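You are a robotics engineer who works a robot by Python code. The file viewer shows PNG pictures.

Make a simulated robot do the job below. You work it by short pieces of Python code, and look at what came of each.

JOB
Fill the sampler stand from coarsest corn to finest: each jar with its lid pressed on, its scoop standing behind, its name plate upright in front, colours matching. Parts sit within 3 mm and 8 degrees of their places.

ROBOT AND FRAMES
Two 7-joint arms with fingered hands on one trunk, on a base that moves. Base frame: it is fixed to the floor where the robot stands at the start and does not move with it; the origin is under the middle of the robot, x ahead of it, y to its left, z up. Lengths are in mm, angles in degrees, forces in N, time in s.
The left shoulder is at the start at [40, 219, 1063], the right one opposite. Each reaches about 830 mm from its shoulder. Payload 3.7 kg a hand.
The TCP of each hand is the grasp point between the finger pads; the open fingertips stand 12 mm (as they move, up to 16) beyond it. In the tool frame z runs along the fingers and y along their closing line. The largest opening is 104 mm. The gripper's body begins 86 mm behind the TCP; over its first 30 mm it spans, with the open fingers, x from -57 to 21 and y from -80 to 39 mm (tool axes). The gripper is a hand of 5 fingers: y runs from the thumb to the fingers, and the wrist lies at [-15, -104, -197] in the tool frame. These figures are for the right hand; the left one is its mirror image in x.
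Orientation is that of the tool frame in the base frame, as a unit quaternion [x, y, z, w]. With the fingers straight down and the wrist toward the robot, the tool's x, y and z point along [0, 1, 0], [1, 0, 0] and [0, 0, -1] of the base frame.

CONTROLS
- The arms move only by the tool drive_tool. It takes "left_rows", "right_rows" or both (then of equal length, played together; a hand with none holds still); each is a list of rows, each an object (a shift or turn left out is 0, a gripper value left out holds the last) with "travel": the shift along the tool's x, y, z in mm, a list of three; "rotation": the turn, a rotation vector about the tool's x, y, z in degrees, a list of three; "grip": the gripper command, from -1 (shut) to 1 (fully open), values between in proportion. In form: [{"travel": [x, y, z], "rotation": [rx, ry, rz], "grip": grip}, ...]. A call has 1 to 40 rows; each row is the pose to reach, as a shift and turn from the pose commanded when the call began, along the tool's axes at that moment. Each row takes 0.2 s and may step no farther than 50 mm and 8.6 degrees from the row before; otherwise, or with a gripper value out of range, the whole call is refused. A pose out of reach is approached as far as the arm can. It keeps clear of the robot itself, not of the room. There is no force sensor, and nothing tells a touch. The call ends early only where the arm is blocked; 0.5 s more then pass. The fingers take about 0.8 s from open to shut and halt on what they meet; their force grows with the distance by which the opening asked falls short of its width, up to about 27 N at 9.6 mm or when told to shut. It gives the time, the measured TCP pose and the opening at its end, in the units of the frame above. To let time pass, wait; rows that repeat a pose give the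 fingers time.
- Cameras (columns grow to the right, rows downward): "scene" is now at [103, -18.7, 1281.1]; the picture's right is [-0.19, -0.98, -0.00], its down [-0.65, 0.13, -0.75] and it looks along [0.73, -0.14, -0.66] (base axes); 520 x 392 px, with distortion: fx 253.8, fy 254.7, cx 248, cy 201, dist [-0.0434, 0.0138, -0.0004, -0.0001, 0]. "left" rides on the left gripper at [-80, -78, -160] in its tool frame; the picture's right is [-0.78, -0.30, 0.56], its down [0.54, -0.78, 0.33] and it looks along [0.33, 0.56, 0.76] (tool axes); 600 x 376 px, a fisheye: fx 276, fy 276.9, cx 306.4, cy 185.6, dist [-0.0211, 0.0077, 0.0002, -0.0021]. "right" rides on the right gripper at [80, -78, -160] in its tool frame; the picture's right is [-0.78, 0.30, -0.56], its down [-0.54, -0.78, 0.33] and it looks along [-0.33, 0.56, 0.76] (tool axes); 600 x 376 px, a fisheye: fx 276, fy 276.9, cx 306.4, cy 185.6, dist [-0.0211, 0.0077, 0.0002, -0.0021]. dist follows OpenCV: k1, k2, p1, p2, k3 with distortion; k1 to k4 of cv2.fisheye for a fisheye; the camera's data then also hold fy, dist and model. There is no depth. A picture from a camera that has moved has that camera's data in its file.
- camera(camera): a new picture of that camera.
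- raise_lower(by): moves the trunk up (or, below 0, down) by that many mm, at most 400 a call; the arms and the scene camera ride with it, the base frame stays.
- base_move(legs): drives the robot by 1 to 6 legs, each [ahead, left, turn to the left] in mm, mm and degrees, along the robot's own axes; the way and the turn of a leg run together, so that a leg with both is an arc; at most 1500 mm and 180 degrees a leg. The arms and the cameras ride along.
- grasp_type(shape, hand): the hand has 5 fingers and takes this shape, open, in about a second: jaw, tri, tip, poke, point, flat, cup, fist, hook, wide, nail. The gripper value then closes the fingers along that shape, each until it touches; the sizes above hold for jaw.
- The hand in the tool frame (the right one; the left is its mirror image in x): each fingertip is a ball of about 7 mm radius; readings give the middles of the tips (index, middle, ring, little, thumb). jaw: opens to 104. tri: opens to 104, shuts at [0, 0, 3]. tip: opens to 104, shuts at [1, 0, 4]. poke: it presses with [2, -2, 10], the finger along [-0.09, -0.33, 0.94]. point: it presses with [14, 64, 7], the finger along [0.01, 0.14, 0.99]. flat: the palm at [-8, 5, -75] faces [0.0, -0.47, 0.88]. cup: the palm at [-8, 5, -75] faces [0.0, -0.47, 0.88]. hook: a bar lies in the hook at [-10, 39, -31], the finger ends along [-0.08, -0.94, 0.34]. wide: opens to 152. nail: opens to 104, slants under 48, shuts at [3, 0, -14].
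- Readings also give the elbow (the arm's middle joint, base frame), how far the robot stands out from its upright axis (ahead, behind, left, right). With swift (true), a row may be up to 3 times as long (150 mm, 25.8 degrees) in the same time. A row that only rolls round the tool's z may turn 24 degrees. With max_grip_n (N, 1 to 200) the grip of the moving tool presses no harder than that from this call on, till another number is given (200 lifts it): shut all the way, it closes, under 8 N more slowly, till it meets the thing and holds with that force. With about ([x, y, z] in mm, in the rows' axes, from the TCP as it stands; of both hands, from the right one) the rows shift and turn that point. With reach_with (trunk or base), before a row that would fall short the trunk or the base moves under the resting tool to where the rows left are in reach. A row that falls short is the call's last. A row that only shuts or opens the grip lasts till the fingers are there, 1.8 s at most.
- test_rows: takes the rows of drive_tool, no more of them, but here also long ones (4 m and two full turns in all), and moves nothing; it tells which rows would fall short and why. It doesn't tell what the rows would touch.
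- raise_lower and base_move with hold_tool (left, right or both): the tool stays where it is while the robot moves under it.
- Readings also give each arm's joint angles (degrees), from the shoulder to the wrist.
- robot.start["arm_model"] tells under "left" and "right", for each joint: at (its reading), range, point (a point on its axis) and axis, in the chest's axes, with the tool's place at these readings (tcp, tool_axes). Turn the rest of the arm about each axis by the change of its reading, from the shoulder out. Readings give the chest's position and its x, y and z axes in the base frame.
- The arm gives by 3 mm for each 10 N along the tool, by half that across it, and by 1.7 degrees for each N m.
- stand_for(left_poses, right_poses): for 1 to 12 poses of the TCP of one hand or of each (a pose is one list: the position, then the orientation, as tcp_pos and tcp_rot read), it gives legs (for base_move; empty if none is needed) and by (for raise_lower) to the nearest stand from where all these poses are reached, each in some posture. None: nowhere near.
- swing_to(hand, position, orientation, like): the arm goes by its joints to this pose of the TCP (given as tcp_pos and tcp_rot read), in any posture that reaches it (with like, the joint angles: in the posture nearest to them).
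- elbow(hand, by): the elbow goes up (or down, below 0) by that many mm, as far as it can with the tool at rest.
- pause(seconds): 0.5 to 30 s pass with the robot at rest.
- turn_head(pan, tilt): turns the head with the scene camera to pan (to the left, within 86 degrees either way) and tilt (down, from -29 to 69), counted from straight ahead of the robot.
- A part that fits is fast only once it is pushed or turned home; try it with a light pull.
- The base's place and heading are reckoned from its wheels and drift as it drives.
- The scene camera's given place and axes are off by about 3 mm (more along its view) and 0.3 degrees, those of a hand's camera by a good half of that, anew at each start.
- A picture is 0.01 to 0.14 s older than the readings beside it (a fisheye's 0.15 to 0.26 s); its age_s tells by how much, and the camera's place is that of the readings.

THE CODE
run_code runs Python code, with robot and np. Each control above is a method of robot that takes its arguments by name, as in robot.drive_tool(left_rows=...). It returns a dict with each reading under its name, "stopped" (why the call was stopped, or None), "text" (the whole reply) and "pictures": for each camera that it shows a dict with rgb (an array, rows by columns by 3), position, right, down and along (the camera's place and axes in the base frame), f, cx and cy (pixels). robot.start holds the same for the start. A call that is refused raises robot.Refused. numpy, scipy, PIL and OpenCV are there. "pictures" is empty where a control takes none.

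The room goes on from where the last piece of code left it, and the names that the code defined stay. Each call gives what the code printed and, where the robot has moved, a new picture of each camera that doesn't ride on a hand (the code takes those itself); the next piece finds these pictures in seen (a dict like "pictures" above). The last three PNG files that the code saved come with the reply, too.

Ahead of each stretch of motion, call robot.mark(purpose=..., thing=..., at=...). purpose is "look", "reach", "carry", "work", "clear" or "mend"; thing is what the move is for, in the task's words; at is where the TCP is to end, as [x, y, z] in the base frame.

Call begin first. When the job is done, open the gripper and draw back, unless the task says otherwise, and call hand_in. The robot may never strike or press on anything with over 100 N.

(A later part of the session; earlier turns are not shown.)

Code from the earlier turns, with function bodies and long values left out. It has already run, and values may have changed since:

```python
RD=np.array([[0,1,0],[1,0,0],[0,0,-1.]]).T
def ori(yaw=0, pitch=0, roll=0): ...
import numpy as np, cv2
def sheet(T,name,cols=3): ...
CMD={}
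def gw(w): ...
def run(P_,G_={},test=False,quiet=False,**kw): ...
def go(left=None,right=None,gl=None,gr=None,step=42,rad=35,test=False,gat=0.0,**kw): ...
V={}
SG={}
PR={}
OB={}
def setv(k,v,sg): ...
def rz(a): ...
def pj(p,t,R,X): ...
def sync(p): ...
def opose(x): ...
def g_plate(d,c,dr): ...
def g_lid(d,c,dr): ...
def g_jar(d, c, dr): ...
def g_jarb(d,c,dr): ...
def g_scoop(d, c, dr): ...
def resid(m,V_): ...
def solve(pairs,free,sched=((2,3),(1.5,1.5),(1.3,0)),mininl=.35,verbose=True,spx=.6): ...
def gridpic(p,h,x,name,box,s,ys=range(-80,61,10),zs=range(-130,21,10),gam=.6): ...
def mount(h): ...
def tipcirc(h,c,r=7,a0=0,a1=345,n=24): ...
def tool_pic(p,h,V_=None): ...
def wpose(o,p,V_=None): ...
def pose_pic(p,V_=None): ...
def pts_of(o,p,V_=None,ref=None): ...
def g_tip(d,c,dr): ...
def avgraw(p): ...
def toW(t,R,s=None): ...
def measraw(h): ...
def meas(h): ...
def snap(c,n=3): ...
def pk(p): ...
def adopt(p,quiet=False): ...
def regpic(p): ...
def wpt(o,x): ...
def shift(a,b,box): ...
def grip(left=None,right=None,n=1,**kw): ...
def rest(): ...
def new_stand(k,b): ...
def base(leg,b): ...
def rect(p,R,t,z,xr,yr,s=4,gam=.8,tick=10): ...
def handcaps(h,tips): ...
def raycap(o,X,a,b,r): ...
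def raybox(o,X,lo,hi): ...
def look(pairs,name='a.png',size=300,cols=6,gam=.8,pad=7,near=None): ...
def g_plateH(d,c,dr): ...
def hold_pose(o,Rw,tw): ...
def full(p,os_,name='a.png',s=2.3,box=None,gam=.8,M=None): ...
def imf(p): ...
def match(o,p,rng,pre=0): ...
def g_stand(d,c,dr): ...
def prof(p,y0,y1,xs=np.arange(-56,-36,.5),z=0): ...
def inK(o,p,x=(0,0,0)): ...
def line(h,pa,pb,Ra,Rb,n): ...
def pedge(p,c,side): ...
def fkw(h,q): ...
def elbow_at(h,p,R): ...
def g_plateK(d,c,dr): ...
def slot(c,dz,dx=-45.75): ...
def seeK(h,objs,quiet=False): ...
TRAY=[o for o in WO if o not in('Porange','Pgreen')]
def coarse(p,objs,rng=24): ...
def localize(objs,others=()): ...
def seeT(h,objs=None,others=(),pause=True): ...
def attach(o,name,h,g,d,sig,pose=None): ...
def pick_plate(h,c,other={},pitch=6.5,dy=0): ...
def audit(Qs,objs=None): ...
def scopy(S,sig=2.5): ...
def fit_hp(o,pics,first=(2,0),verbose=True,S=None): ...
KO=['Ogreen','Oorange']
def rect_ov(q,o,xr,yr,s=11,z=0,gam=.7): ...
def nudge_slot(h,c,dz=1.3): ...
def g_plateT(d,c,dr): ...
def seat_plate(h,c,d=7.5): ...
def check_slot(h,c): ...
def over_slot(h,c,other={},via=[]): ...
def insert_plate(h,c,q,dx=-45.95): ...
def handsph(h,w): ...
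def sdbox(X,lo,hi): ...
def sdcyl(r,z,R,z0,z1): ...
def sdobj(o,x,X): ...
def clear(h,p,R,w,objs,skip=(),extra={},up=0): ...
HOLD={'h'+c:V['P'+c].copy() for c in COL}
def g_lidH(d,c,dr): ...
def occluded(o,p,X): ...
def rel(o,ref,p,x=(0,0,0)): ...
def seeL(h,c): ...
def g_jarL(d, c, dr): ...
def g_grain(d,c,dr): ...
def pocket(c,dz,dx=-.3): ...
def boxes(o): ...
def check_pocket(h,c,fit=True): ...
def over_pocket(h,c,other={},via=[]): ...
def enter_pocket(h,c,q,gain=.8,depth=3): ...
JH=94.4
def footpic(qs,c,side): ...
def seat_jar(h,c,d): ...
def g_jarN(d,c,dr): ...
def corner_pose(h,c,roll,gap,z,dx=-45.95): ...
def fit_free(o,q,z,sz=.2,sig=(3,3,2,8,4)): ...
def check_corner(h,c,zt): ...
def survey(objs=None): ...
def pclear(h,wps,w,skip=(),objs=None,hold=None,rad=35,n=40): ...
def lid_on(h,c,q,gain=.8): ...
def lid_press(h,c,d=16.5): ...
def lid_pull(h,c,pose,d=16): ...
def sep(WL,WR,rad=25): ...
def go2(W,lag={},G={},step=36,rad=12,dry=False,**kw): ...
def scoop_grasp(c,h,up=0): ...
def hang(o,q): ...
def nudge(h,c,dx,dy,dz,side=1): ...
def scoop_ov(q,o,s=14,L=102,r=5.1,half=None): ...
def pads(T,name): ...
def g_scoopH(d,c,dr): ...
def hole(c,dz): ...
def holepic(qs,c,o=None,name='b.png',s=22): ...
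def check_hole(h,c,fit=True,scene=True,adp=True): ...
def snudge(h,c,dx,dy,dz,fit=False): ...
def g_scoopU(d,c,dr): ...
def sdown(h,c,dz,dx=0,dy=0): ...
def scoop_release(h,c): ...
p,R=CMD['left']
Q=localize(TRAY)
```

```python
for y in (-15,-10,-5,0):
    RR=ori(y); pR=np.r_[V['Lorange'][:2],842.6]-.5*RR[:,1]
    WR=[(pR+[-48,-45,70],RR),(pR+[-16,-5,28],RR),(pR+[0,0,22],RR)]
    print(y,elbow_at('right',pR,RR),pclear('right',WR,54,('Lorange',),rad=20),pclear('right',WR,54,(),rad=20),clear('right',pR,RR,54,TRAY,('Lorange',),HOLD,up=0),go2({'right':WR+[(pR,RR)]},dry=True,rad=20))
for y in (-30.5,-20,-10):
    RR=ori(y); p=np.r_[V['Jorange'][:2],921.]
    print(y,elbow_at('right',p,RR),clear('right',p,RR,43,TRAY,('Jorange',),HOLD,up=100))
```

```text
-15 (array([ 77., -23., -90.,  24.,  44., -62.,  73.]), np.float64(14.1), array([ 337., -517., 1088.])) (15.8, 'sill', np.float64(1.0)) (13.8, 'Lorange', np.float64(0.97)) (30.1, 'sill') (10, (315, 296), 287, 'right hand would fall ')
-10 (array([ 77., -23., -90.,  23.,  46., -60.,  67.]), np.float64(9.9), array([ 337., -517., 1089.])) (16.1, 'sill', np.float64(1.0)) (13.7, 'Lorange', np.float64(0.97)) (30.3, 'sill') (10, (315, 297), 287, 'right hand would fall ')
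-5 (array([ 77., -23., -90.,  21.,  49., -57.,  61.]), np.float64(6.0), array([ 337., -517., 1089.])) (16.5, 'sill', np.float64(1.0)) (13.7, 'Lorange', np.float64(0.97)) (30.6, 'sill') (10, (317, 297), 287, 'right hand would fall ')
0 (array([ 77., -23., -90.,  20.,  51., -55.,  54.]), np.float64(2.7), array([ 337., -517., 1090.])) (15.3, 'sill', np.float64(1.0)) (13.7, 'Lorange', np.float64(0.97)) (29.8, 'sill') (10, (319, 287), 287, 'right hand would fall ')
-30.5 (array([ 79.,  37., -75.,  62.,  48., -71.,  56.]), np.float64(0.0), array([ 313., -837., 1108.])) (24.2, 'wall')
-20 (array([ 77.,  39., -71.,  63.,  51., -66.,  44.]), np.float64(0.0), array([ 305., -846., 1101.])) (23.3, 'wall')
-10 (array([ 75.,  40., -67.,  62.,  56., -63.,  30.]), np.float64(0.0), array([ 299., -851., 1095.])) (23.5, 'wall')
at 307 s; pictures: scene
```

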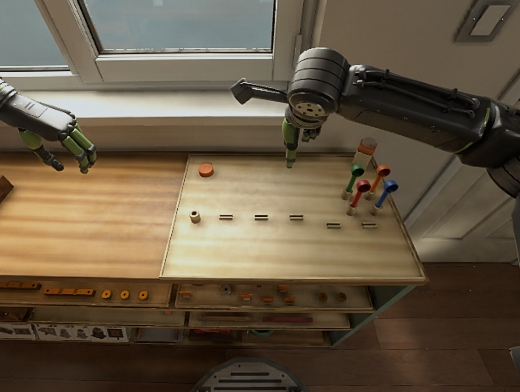

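```python
for y in (10,15,20,25,30,40,50):
    RR=ori(y); pR=np.r_[V['Lorange'][:2],842.6]-.5*RR[:,1]
    WR=[(pR+[-55,-45,70],RR),(pR+[-24,-5,24],RR),(pR+[-4,0,20],RR)]
    print(y,elbow_at('right',pR,RR),pclear('right',WR,54,('Lorange',),rad=20),clear('right',pR,RR,54,TRAY,('Lorange',),HOLD,up=0),go2({'right':WR+[(pR,RR)]},dry=True,rad=20))
RR=ori(0); pR=np.r_[V['Lorange'][:2],842.6]; print(go(right=[(pR+[-48,-45,70],RR),(pR,RR)],test=True)['text'])
```

```text
10 (array([ 76., -20., -81.,  23.,  48., -53.,  41.]), np.float64(0.0), array([ 342., -532., 1083.])) (13.7, 'sill', np.float64(1.0)) (26.0, 'sill') (10, (324, 283), 283, 'every row is in reach\n')
15 (array([ 75., -18., -81.,  25.,  51., -51.,  35.]), np.float64(0.0), array([ 346., -541., 1082.])) (11.2, 'sill', np.float64(1.0)) (24.6, 'sill') (10, (328, 283), 283, 'every row is in reach\n')
20 (array([ 75., -17., -80.,  25.,  55., -49.,  28.]), np.float64(0.0), array([ 348., -547., 1081.])) (9.0, 'sill', np.float64(1.0)) (23.1, 'sill') (10, (333, 283), 283, 'every row is in reach\n')
25 (array([ 75., -17., -80.,  25.,  59., -48.,  21.]), np.float64(0.0), array([ 349., -550., 1081.])) (7.2, 'sill', np.float64(1.0)) (21.8, 'sill') (10, (340, 283), 283, 'every row is in reach\n')
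30 (array([ 76., -17., -79.,  23.,  63., -47.,  12.]), np.float64(0.0), array([ 349., -550., 1082.])) (5.7, 'sill', np.float64(1.0)) (20.5, 'sill') (10, (347, 283), 283, 'every row is in reach\n')
40 (array([ 76., -20., -73.,  13.,  74., -45., -12.]), np.float64(0.2), array([ 344., -532., 1089.])) (3.7, 'sill', np.float64(1.0)) (18.0, 'sill') (11, (362, 283), 283, 'every row is in reach\n')
50 (array([ 77., -21., -66.,   8.,  78., -46., -31.]), np.float64(5.7), array([ 343., -528., 1094.])) (2.4, 'sill', np.float64(1.0)) (15.5, 'sill') (13, (379, 283), 283, 'right hand would fall ')
right hand would fall short: row 9 (row 9: joint 2 at its end (1 is at the shoulder); short by 7.0 mm and 0.0 degrees; the last pose is in reach with the trunk moved by -50.0 mm; with reach_with the robot looks for a place from which the rows are in reach)
right fingertips at the last pose, as now bent (base frame): [[709.0, -313.0, 840.0], [709.0, -330.0, 840.0], [668.0, -347.0, 899.0], [667.0, -358.0, 906.0], [640.0, -322.0, 841.0]]
at 307 s; pictures: scene
```

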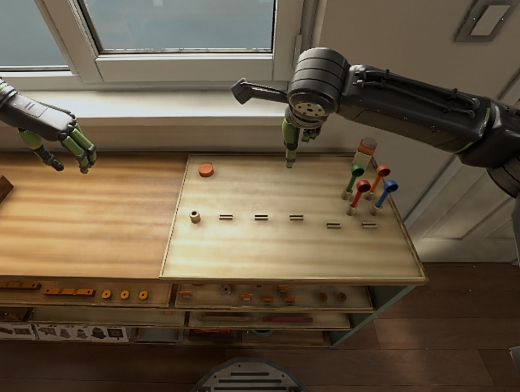

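```python
RR=ori(13); pR=np.r_[V['Lorange'][:2],842.6]-.5*RR[:,1]
WR=[(pR+[-58,-45,70],RR),(pR+[-26,-5,24],RR),(pR+[-4,0,19],RR)]
robot.mark(purpose='reach',thing='orange lid',at=pR.tolist())
go(right=WR,gr=gw(53),rad=20,step=32)
qR=seeT('right'); adopt(qR); print(audit([qR],['Lorange'])); full(qR,TRAY,'a.png',s=2)
```

```text
right tcp [ 668.1 -318.9  861.5] ypr [12.7  0.2  0.1] err [ 1.2  0.7 -0.1] [ 0.2 -0.1 -0.3] w 53.3 q [78, -16, -85, 30, 54, -54, 42] t 310.6
  pairs 1 inl 0.97 pic corr [ 0.1 -0.2  1.4  0.   0.   0. ]
right true tcp [ 668.6 -318.5  859.3] ypr [12.7  0.2  0.1] vs cmd [ 1.6  1.1 -2.3] [ 0.2 -0.2 -0.3]
{'Lorange': 0.97}
at 311 s; pictures: scene, a.png
```

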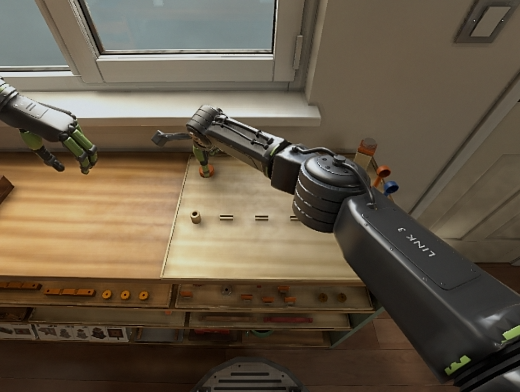

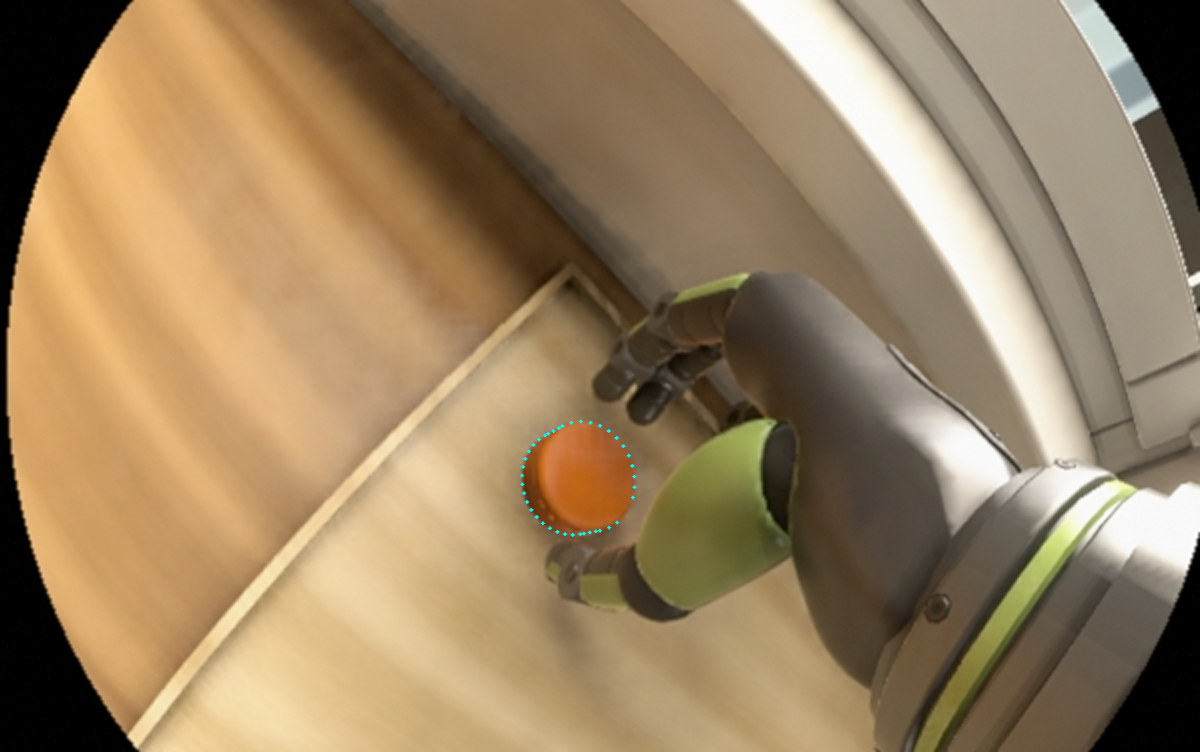

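```python
pR[2]=842.2
run({'right':[(pR+[0,0,10],RR),(pR+[0,0,3],RR),(pR,RR)]})
grip(right=-1,max_grip_n=25)
attach('Lorange','HLorange','right',g_lidH,'d_lid',[.8,.8,.9,1,1.2,0]); V['HLorange'][2]=PR['HLorange'][2]=2.5; print(V['HLorange'])
RJ=ori(-28); pJ=np.r_[V['Jorange'][:2],V['Jorange'][2]+19.5]-RJ@RD.T@np.r_[V['HLorange'][:2],0]
WR=[(pR+[-6,-3,14],RR),(pR+[-50,-70,45],ori(8)),(np.array([630,-620,975.]),ori(-15)),(pJ+[-12,22,28],RJ),(pJ,RJ)]
print(pclear('right',WR,43,('Jorange',),rad=25,n=80),go2({'right':WR},dry=True,rad=25))
```

```text
right tcp [ 669.7 -319.3  846.1] ypr [13.2 -0.   0. ] err [-1.2  0.3  3.9] [0.  0.  0.2] w 53.3 q [77, -18, -85, 26, 54, -51, 38] t 312.0
right tcp [ 669.8 -319.5  846.3] ypr [13.2 -0.   0. ] err [-1.1  0.1  4.1] [0.  0.  0.2] w 33.0 q [77, -18, -85, 26, 54, -51, 38] t 313.5
  tips right [[8.7, 23.7, 4.4], [-8.3, 25.2, 4.3], [-0.3, -26.2, 3.2]]
[  0.5  -0.    2.5   0.    0.  -15. ]
(19.7, 'sill', np.float64(0.03)) (17, (339, 290), 290, 'every row is in reach\n')
at 314 s; pictures: scene
```

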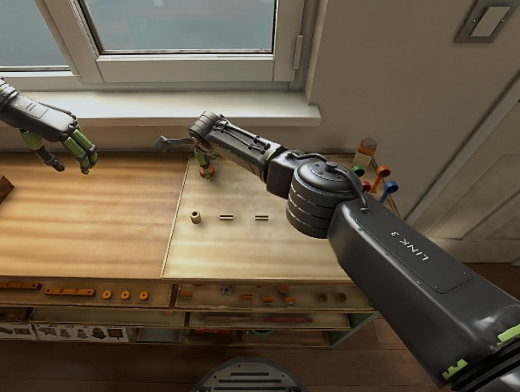

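```python
o='HLorange'; rest(); q=snap('right'); q['objs']=[o]; print(meas('right')[0])
SG[o][:]=[1.5,1.5,3,1,1.2,0]
solve([(o,q)],[o],sched=((4,0),(2.5,0),(1.3,0)),mininl=0,verbose=0); print(V[o].round(1),solve.M[0]['inl'])
qs=snap('scene'); qs['objs']=list(TRAY)+[o]; qs['sib']={'right':q,'left':snap('left')}
solve([(o_,qs) for o_ in TRAY],[pk(qs)],verbose=0)
full(q,[o],box=(222,190,337,290),s=6); full(qs,[o],'b.png',box=(185,140,230,190),s=14)
print([V['HL'+c].round(1) for c in ('green','purple','red','blue')])
```

```text
[ 669.8  -319.52  846.4 ]
[ -1.1  -0.1   0.   -0.3   0.3 -15. ] 0.875
[array([  0.8,   0.7,   3.1,   0.7,  -1.4, -54. ]), array([  0.9,   0.2,   2.8,  -1.3,  -0.8, -72. ]), array([ 0.1, -0.2,  1.8,  1.1, -1. , 28. ]), array([  0.4,  -1.4,   3. ,  -0.9,  -1.9, -58. ])]
at 314 s; pictures: scene, a.png, b.png
```

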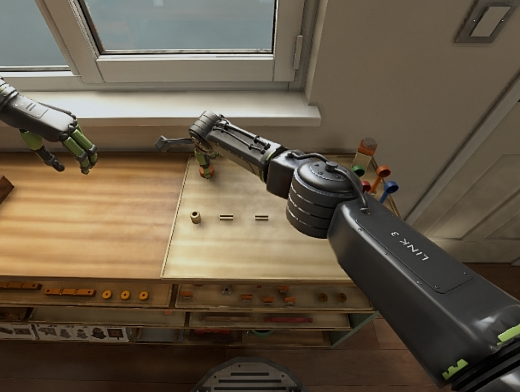

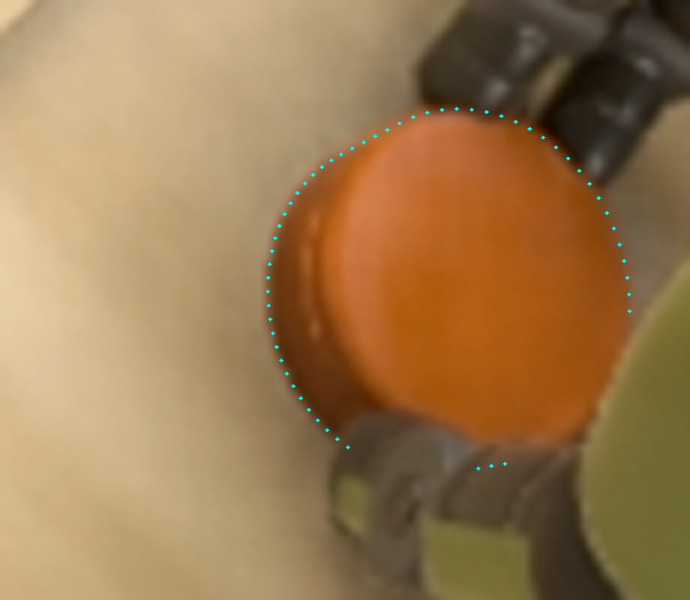

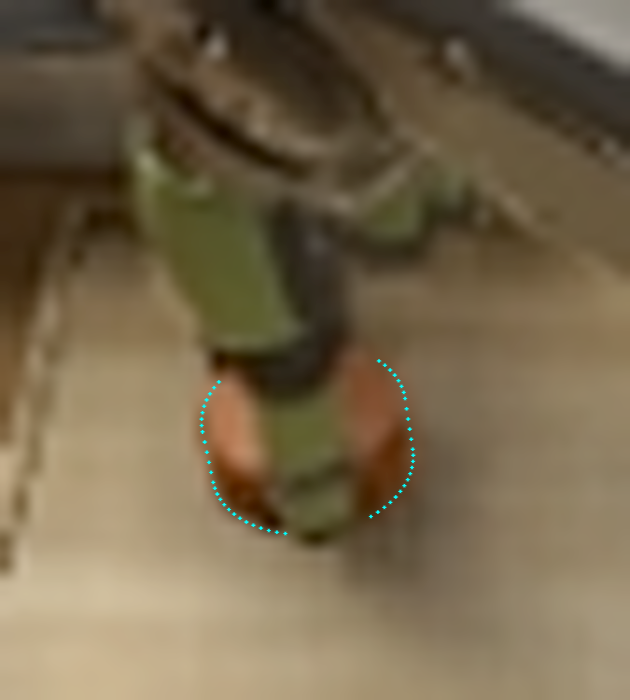

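```python
PR[o]=V[o].copy(); SG[o][:]=[.8,.8,.7,1,1.2,0]
CMD['right']=(CMD['right'][0]+[0,0,1.5],CMD['right'][1])
pJ=np.r_[V['Jorange'][:2],V['Jorange'][2]+22]-RJ@RD.T@np.r_[V[o][:2],0]
WR=[(pR+[-6,-3,15],RR),(pR+[-50,-70,45],ori(8)),(np.array([630,-620,975.]),ori(-15)),(pJ+[-12,22,28],RJ),(pJ,RJ)]
robot.mark(purpose='carry',thing='orange lid',at=pJ.tolist())
go(right=WR,rad=25,step=36)
qR=seeL('right','orange'); adopt(qR); full(qR,TRAY,'b.png',s=2)
```

```text
right tcp [ 692.5 -789.1  946.7] ypr [-28.   -0.1  -0.5] err [ 1.7 -0.9  3.6] [-0.3  0.3  0. ] w 32.4 q [86, 37, -82, 59, 55, -69, 53] t 318.6
  pairs 1 inl 0.88 pic corr [-0.9 -0.6 -0.3  0.  -0.  -0. ]
follow [ 2.3 -0.4  2.8] in hand [ -1.1   0.1   0.1   0.2  -0.3 -15. ] rel [ 2.43 -0.27 10.28] [-0.3 -0.1  0. ] jar inl {'Jorange': 0.88}
right true tcp [ 693.1 -788.7  945.9] ypr [-27.9  -0.   -0.3] vs cmd [ 2.3 -0.4  2.8] [-0.3  0.2  0.1]
at 319 s; pictures: scene, a.png, b.png
```

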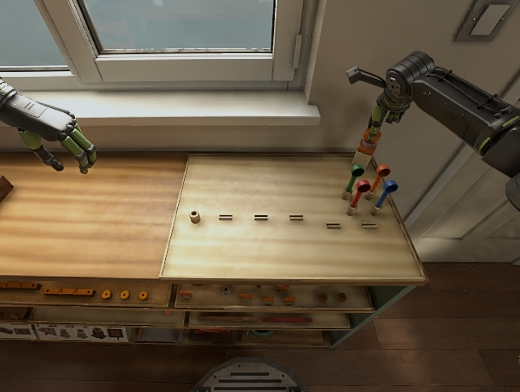

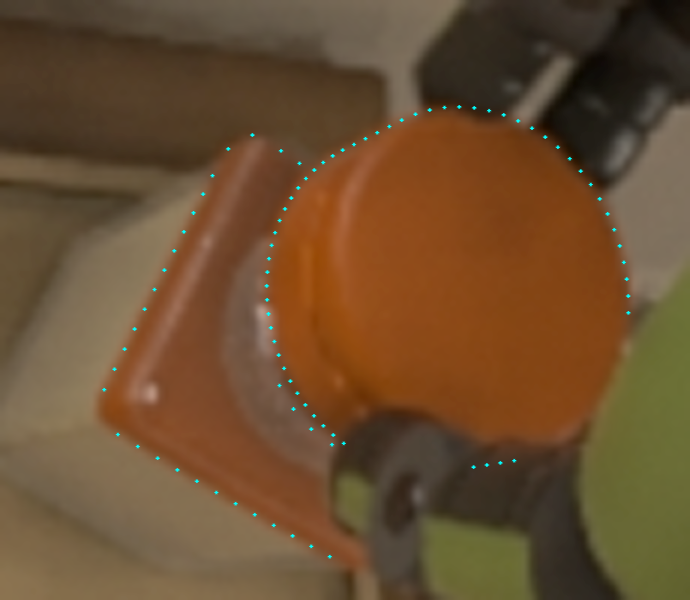

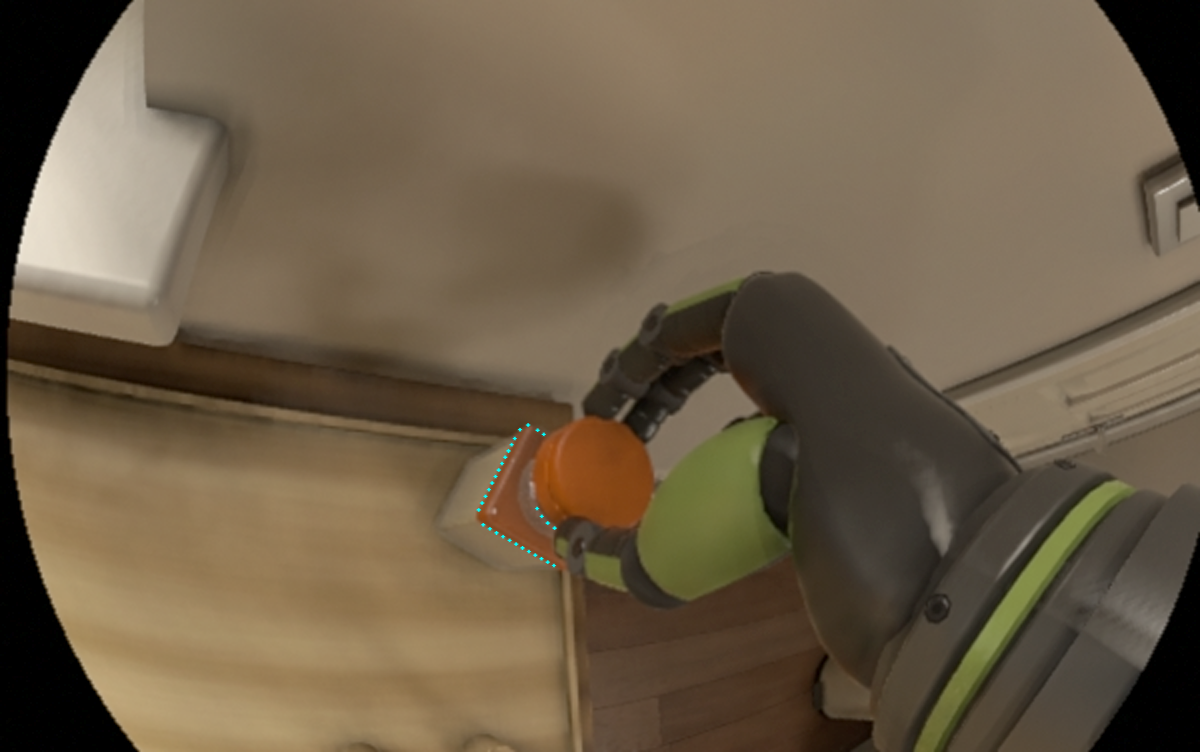

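```python
qR=lid_on('right','orange',qR,gain=.8)
```

```text
pairs 1 inl 1.00 pic corr [-0.9 -0.8 -0.2  0.  -0.   0. ]
follow [-0.4  1.   0.3] in hand [ -1.1   0.2   0.1  -0.3  -0.  -15. ] rel [ 0.07  0.96 -4.8 ] [-0.4  0.3  0. ] jar inl {'Jorange': 1.0}
at 321 s; pictures: scene, a.png
```

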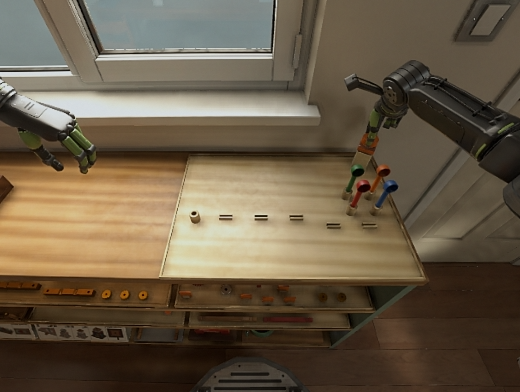

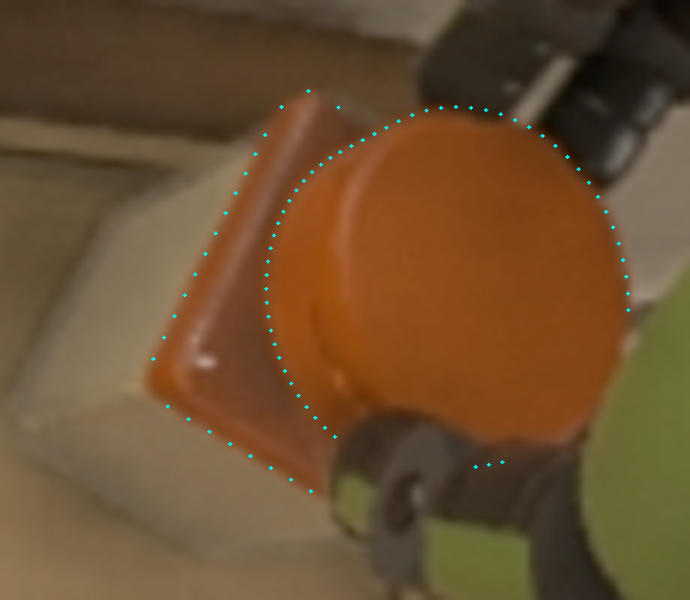

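```python
qR=lid_press('right','orange',16.5); POSE_O=tool_pic(qR,'right')
```

```text
pairs 1 inl 0.95 pic corr [-0.4  0.5 -0.5 -0.  -0.  -0. ]
follow [-0.2  1.1 10.6] in hand [ -1.   -0.5   0.7  -0.8  -0.8 -15. ] rel [  0.25   0.15 -10.32] [-1.3 -0.7  0. ] jar inl {'Jorange': 0.95}
at 322 s; pictures: scene, a.png
```

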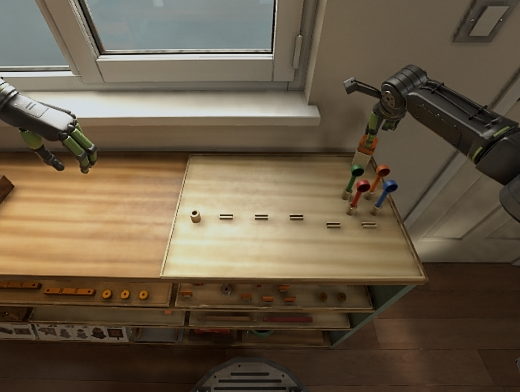

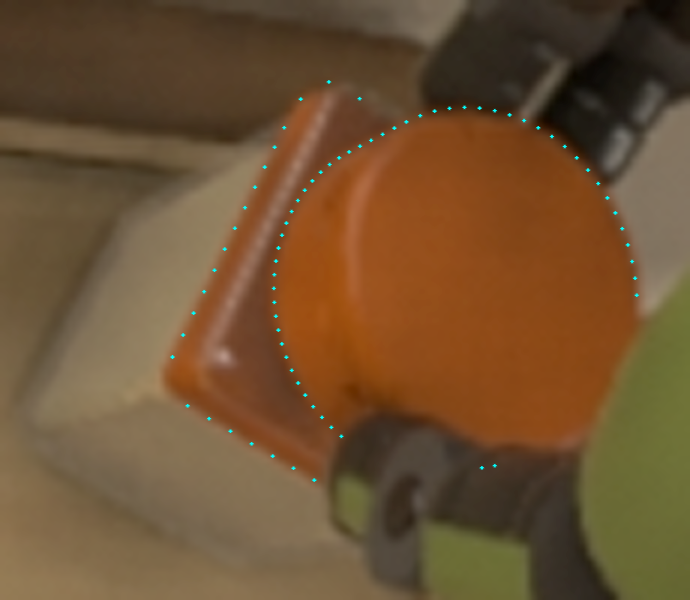

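```python
p,R=CMD['right']; d=17.5; robot.mark(purpose='work',thing='orange lid',at=(p+[0,0,d]).tolist())
run({'right':[(p+[0,0,d*k],R) for k in (.35,.65,.85,1)]})
o='HJorange'; attach('Jorange',o,'right',g_jarL,'d_jarL',[1.5,1.5,.7,2,2,2],pose=POSE_O); print(V[o].round(1))
rest(); qR=snap('right'); qR['objs']=[o]; print('rose',meas('right')[0]-POSE_O[0])
hang(o,qR); full(qR,[o],box=(222,190,337,290),s=6);
```

```text
right tcp [ 688.1 -787.3  930.5] ypr [-27.9  -0.2  -0.3] err [-3.   1.1 -1.1] [ 0.1  0.1 -0. ] w 32.4 q [84, 38, -82, 61, 54, -68, 54] t 323.6
[-0.8 -0.9 -3.6 -0.   0.5 -2.5]
rose [-2.75 -0.02  5.86]
-6 [-0.6 -0.8 -5.5  0.7  0.8 -2.8] [0.61, 0.72]
0 [-0.7 -0.6 -5.1  0.7  0.8 -2.8] [0.64, 0.67]
at 324 s; pictures: scene, b.png, a.png
```

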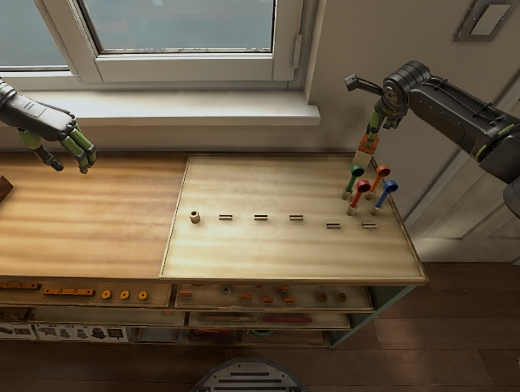

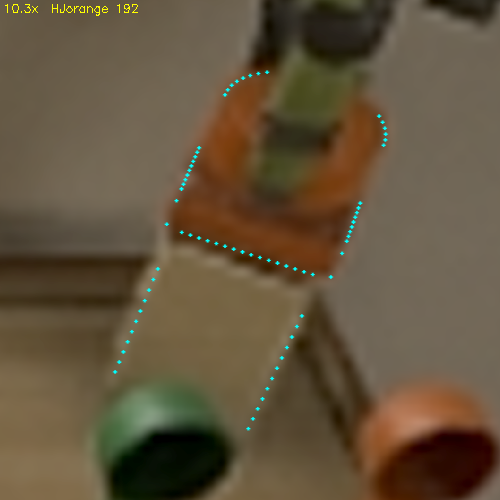

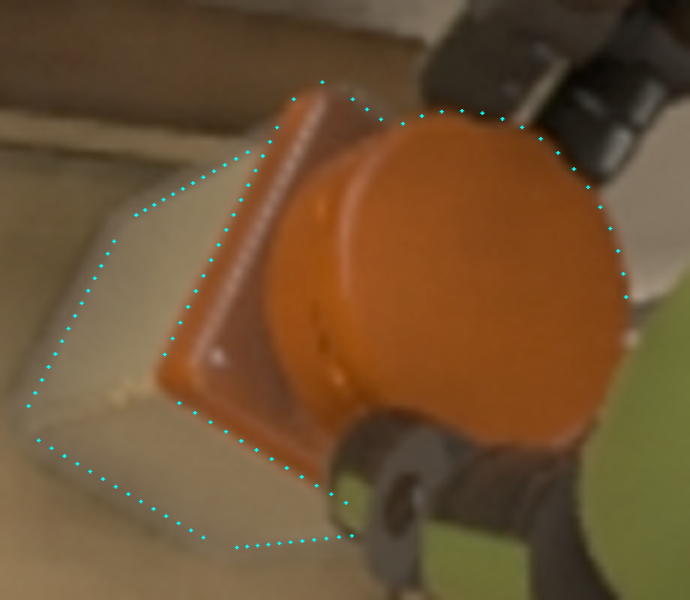

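```python
p,R=CMD['right']; robot.mark(purpose='carry',thing='orange jar',at=(p+[-15,25,22]).tolist())
go(right=[(p+[-2,4,12],R),(p+[-15,25,22],R)],step=14,rad=8)
rest(); q2=snap('right'); q2['objs']=[o]; hang(o,q2); full(q2,[o],box=(222,190,337,290),s=6);
```

```text
right tcp [ 675.7 -762.4  953.1] ypr [-27.8  -0.2  -0.4] err [-0.4  1.  -0.5] [0.  0.2 0. ] w 32.4 q [87, 39, -84, 68, 55, -72, 59] t 325.3
-6 [-0.3 -1.1 -6.4  1.1  0.8 -3.1] [0.64, 0.69]
0 [-0.7 -0.7 -5.1  1.   0.8 -3.1] [0.76, 0.62]
at 326 s; pictures: scene, b.png, a.png
```

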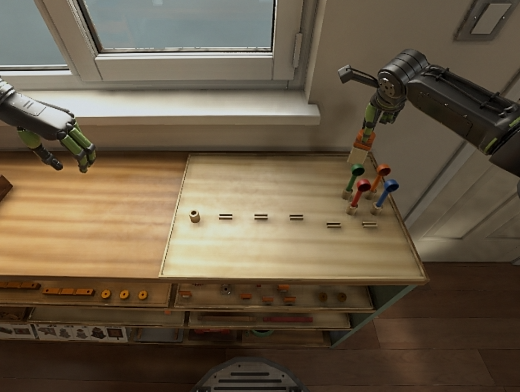

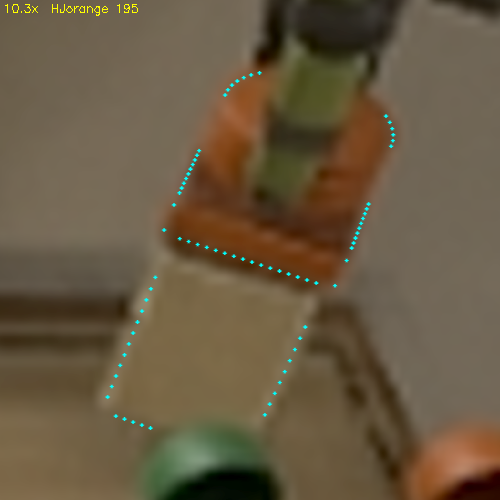

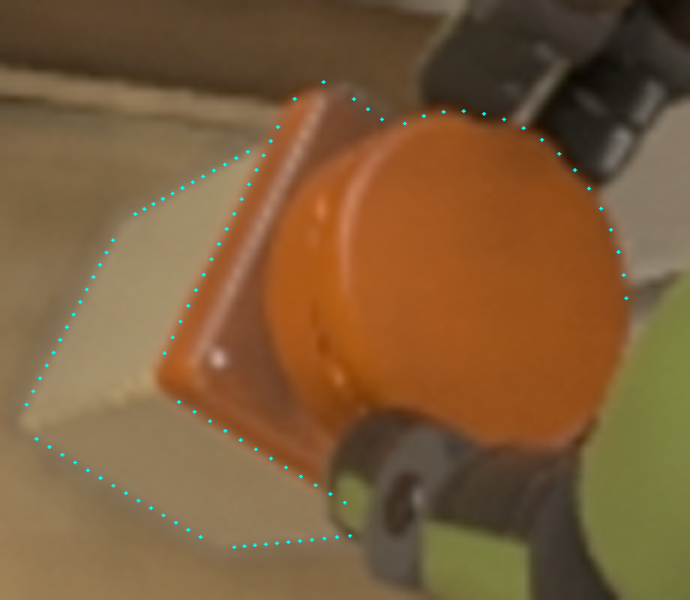

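```python
V[o][2]=-4.6; PR[o]=V[o].copy(); CMD['right']=meas('right'); p,R=CMD['right']
WR=[(np.array([640,-700,985.]),ori(-15)),(np.array([590,-590,1008.]),ori(0))]
print(pclear('right',WR,43,rad=30))
robot.mark(purpose='carry',thing='orange jar',at=[610,80,1008])
go(right=WR,rad=30,step=34)
base([-2,670,0],[560,420,0])
Q=localize(['K'],KO+['HJorange'])
full(Q[0],['K']+KO,'a.png',s=2.3)
```

```text
(38.8, 'wall', np.float64(0.0))
right tcp [ 587.7 -590.2 1008.6] ypr [ 0.1  0.2 -0.2] err [-2.3 -0.2  0.6] [-0.2 -0.2  0.1] w 32.4 q [90, 38, -80, 97, 60, -80, 58] t 327.8
[35.6, 217.6, -1.2] 332.3
coarse [ 3.7  4.  -2.  -1. ] s12 [-0.8 -1.7 -0.1] pairs 3 inl 0.96 [[0.0, -0.2, 0.2, -0.1, -0.0, 0.1], [0.2, -0.1, -0.2, -0.0, -0.0, -0.1], [-0.0, 0.1, 0.0, -0.0, 0.0, -0.0]]
at 333 s; pictures: scene, a.png
```

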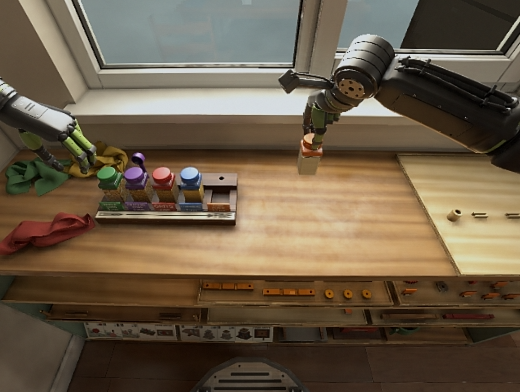

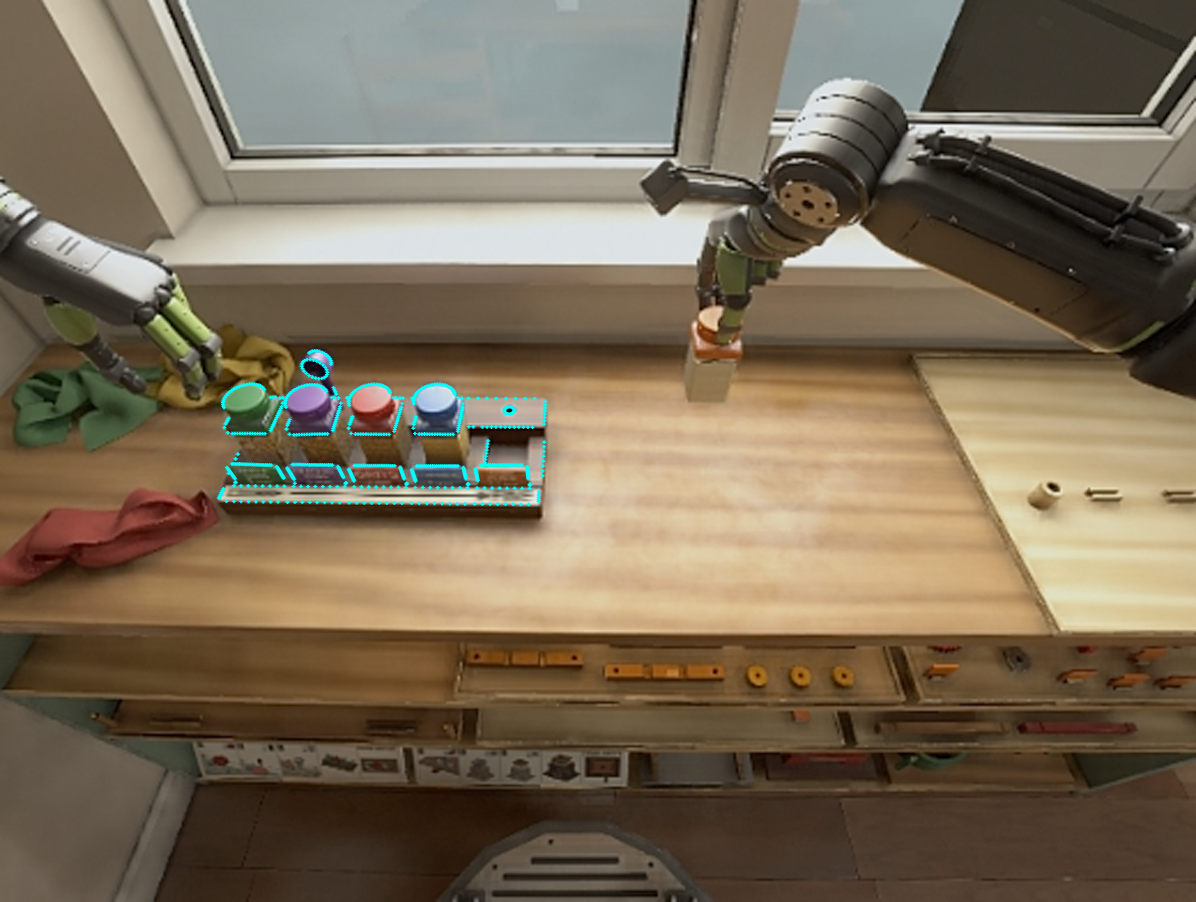

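```python
o='HJorange'; PR[o]=V[o].copy(); SG[o][:]=[1,1,1,1.5,1.5,1.5]
solve([(o,Q[2]),(o,Q[0])],[o],sched=((2.5,0),(2,0),(1.3,0)),mininl=0,verbose=0); print(o,V[o].round(1),[round(m['inl'],2) for m in solve.M])
PR[o]=V[o].copy(); SG[o][:]=[.4,.4,.4,1,1,1]
p,R=hold_pose(o,*pocket('orange',5.5,-1)); p=p+[0,-1.2,0]; robot.mark(purpose='carry',thing='orange jar',at=p.tolist())
go(right=[(p+[-1,0,42],R),(p+[0,0,12],R),(p,R)],step=36,rad=14)
q=check_pocket('right','orange'); y0=-136; sheet([rect_ov(q,o,(-45,45),(y0-50,y0+50),s=8)],'a.png',1); footpic([q],'orange',1)
```

```text
HJorange [-0.9 -1.2 -5.1  1.2  0.5 -2.7] [0.87, 0.82]
right tcp [572.4 282.3 953.9] ypr [ 0.3  0.5 -1.1] err [-1.2 -0.9 -1.5] [ 0.1  0.1 -0. ] w 32.3 q [87, 5, -86, 85, 50, -86, 78] t 335.8
  K inl 0.53 pic corr [ 0.1 -0.7 -1.3  0.  -0.  -0.1]
right true tcp [572.8 283.1 955.3] ypr [ 0.4  0.5 -1.2] vs cmd [-0.8 -0.1 -0.1] [0.1 0.1 0. ]
[-1.  -1.  -5.1  1.3  0.4 -2.9] foot err [-1.6 -0.8  5.4] [ 0.2  0.1 -0.2]
at 336 s; pictures: scene, a.png, b.png
```

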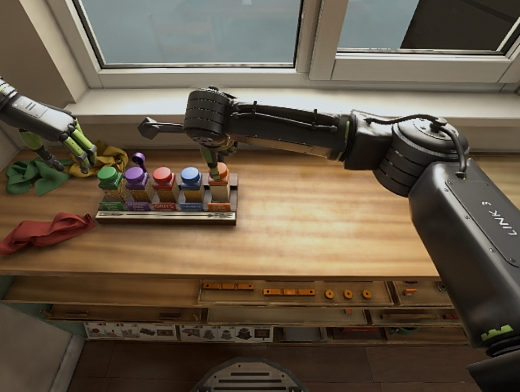

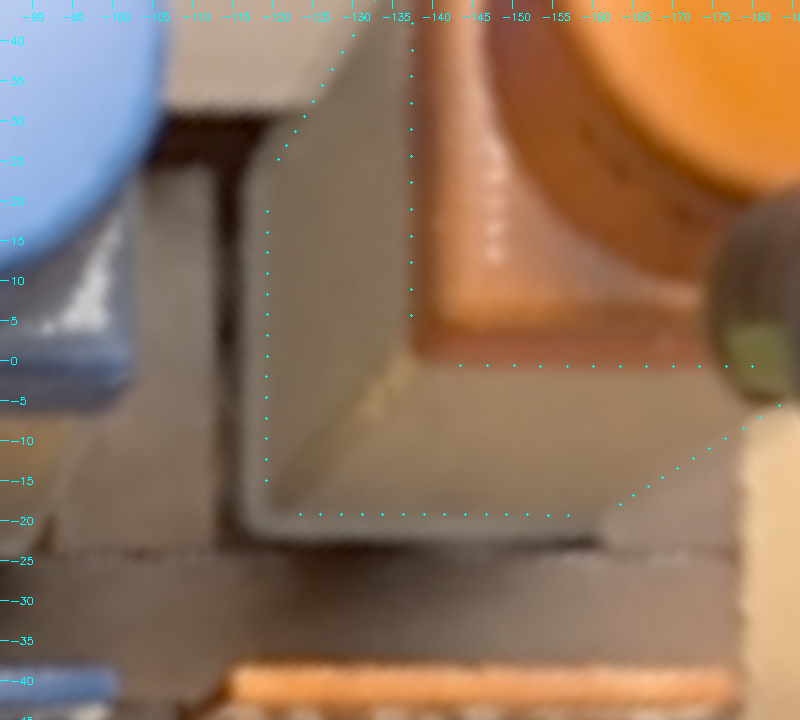

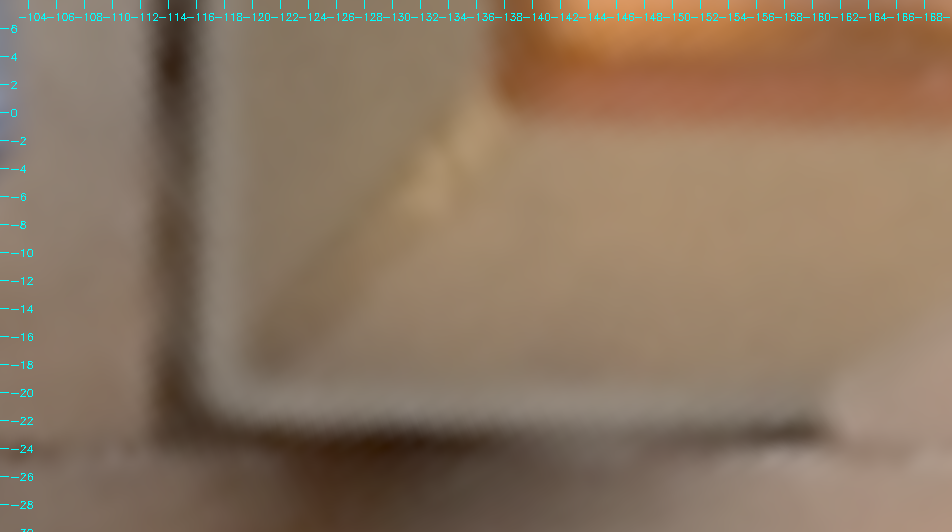

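```python
q=nudge('right','orange',.9,.6,-3.6)
```

```text
K inl 0.51 pic corr [-0.5 -0.7 -0.9  0.  -0.1 -0.1]
follow [ 0.3 -0.2  0.6] foot [-0.5 -0.3  2.4]
at 338 s; pictures: scene, b.png
```

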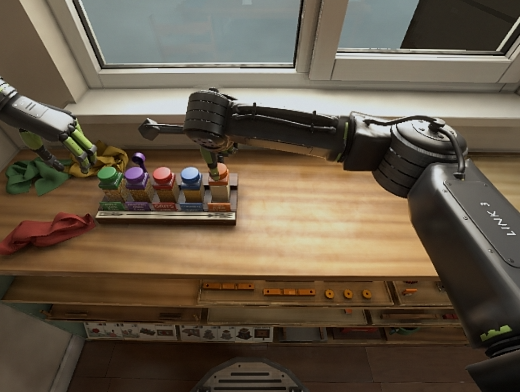

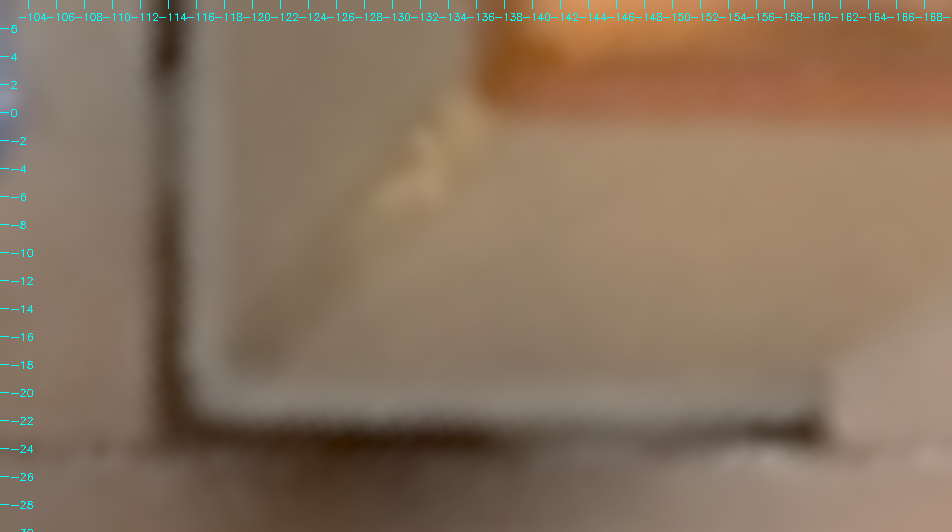

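```python
q=nudge('right','orange',0,.2,-6.2)
```

```text
K inl 0.48 pic corr [-0.1  0.  -1.4  0.  -0.1 -0.1]
follow [0.3 0.6 5.6] foot [-0.3  1.   1.2]
at 339 s; pictures: scene, b.png
```

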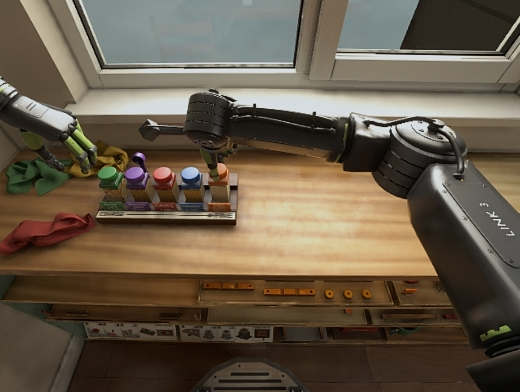

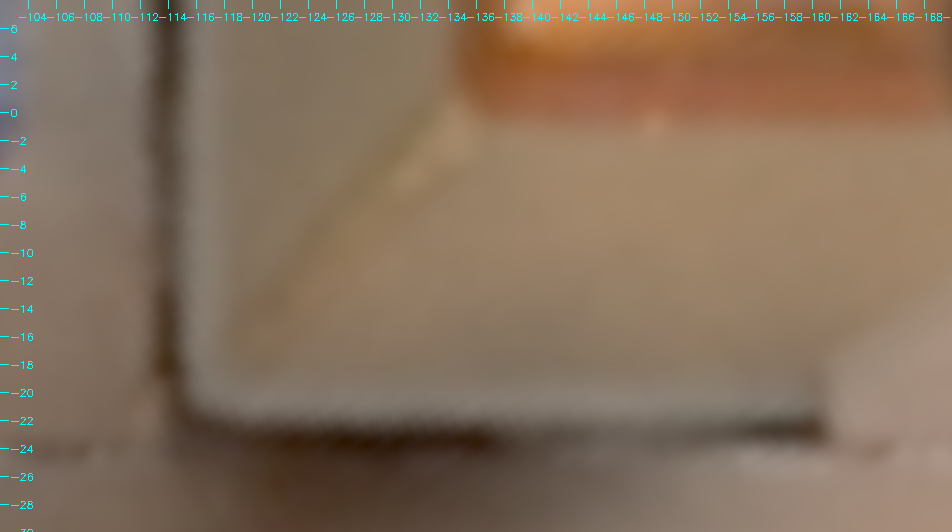

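```python
Rk,tk=opose(V['K']); p,R=CMD['right']; d=Rk@[-.7,.3,0]; robot.mark(purpose='mend',thing='orange jar',at=(p+d).tolist())
run({'right':[(p+[0,0,4],R),(p+[0,0,7],R),(p+d+[0,0,7.2],R)]},quiet=True)
q=seeK('right',KO+[o]); print('follow',(tool_pic(q,'right')[0]-CMD['right'][0]).round(1),'foot',(inK(o,q,(0,0,-JH))[0]-[-.2,y0,0]).round(1)); footpic([q],'orange',1)
solve([(o,q)],[o],sched=((2,0),(1.3,0)),mininl=0,verbose=0); print(V[o].round(1),*inK(o,q,(0,0,-JH)))
sheet([rect_ov(q,o,(-45,45),(y0-50,y0+50),s=8)],'a.png',1)
```

```text
K inl 0.53 pic corr [ 0.3  0.6 -1.  -0.1 -0.  -0.1]
follow [ 0.3 -1.2  1.4] foot [-1.1 -0.9  4.2]
[-1.  -1.  -5.1  1.3  0.4 -3. ] [  -1.33 -136.84    4.23] [ 0.22  0.06 -0.27]
at 341 s; pictures: scene, b.png, a.png
```

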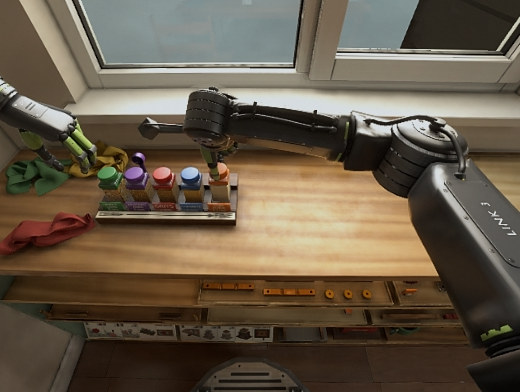

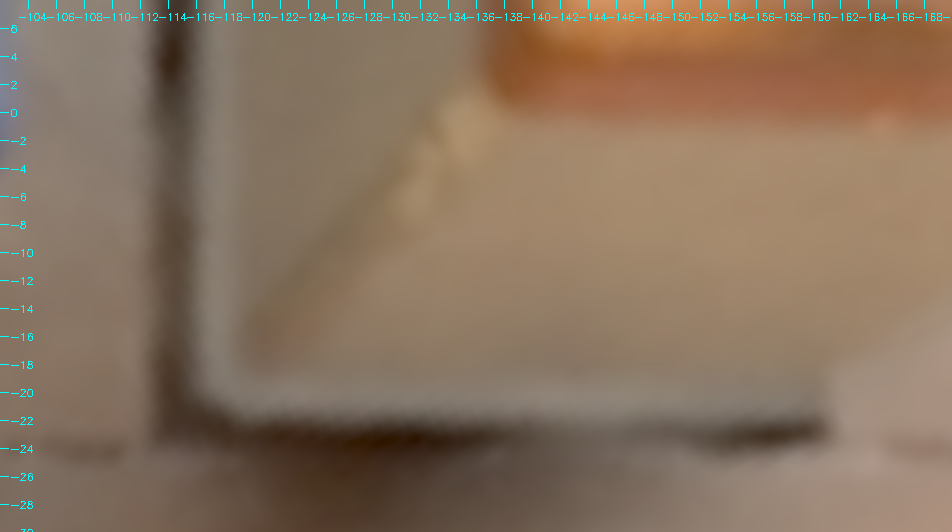

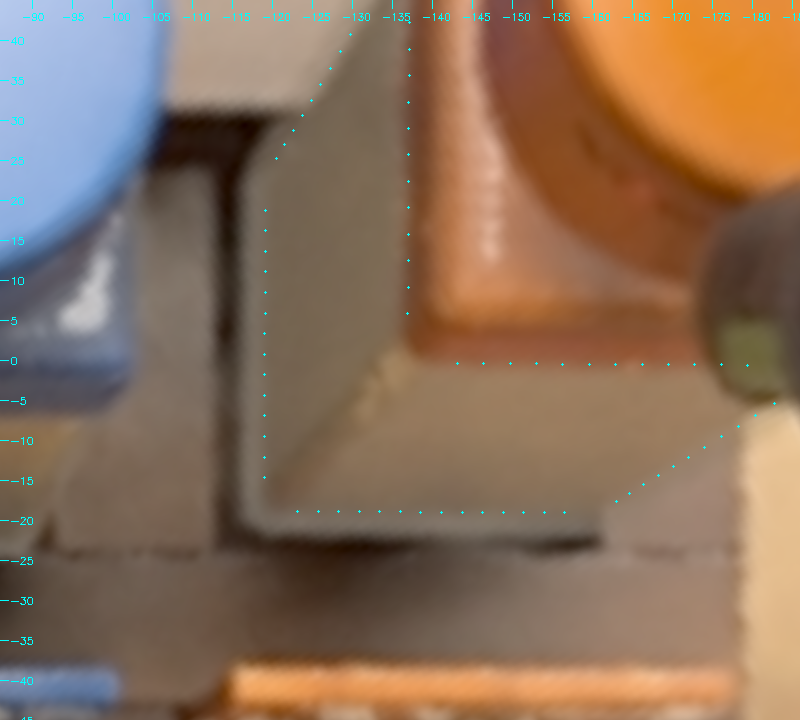

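```python
q=nudge('right','orange',-.4,.7,-1.6)
```

```text
K inl 0.50 pic corr [-0.3 -0.3 -0.7  0.  -0.1 -0.1]
follow [-0.1 -0.4  1.2] foot [-2.   0.7  2.5]
at 342 s; pictures: scene, b.png
```

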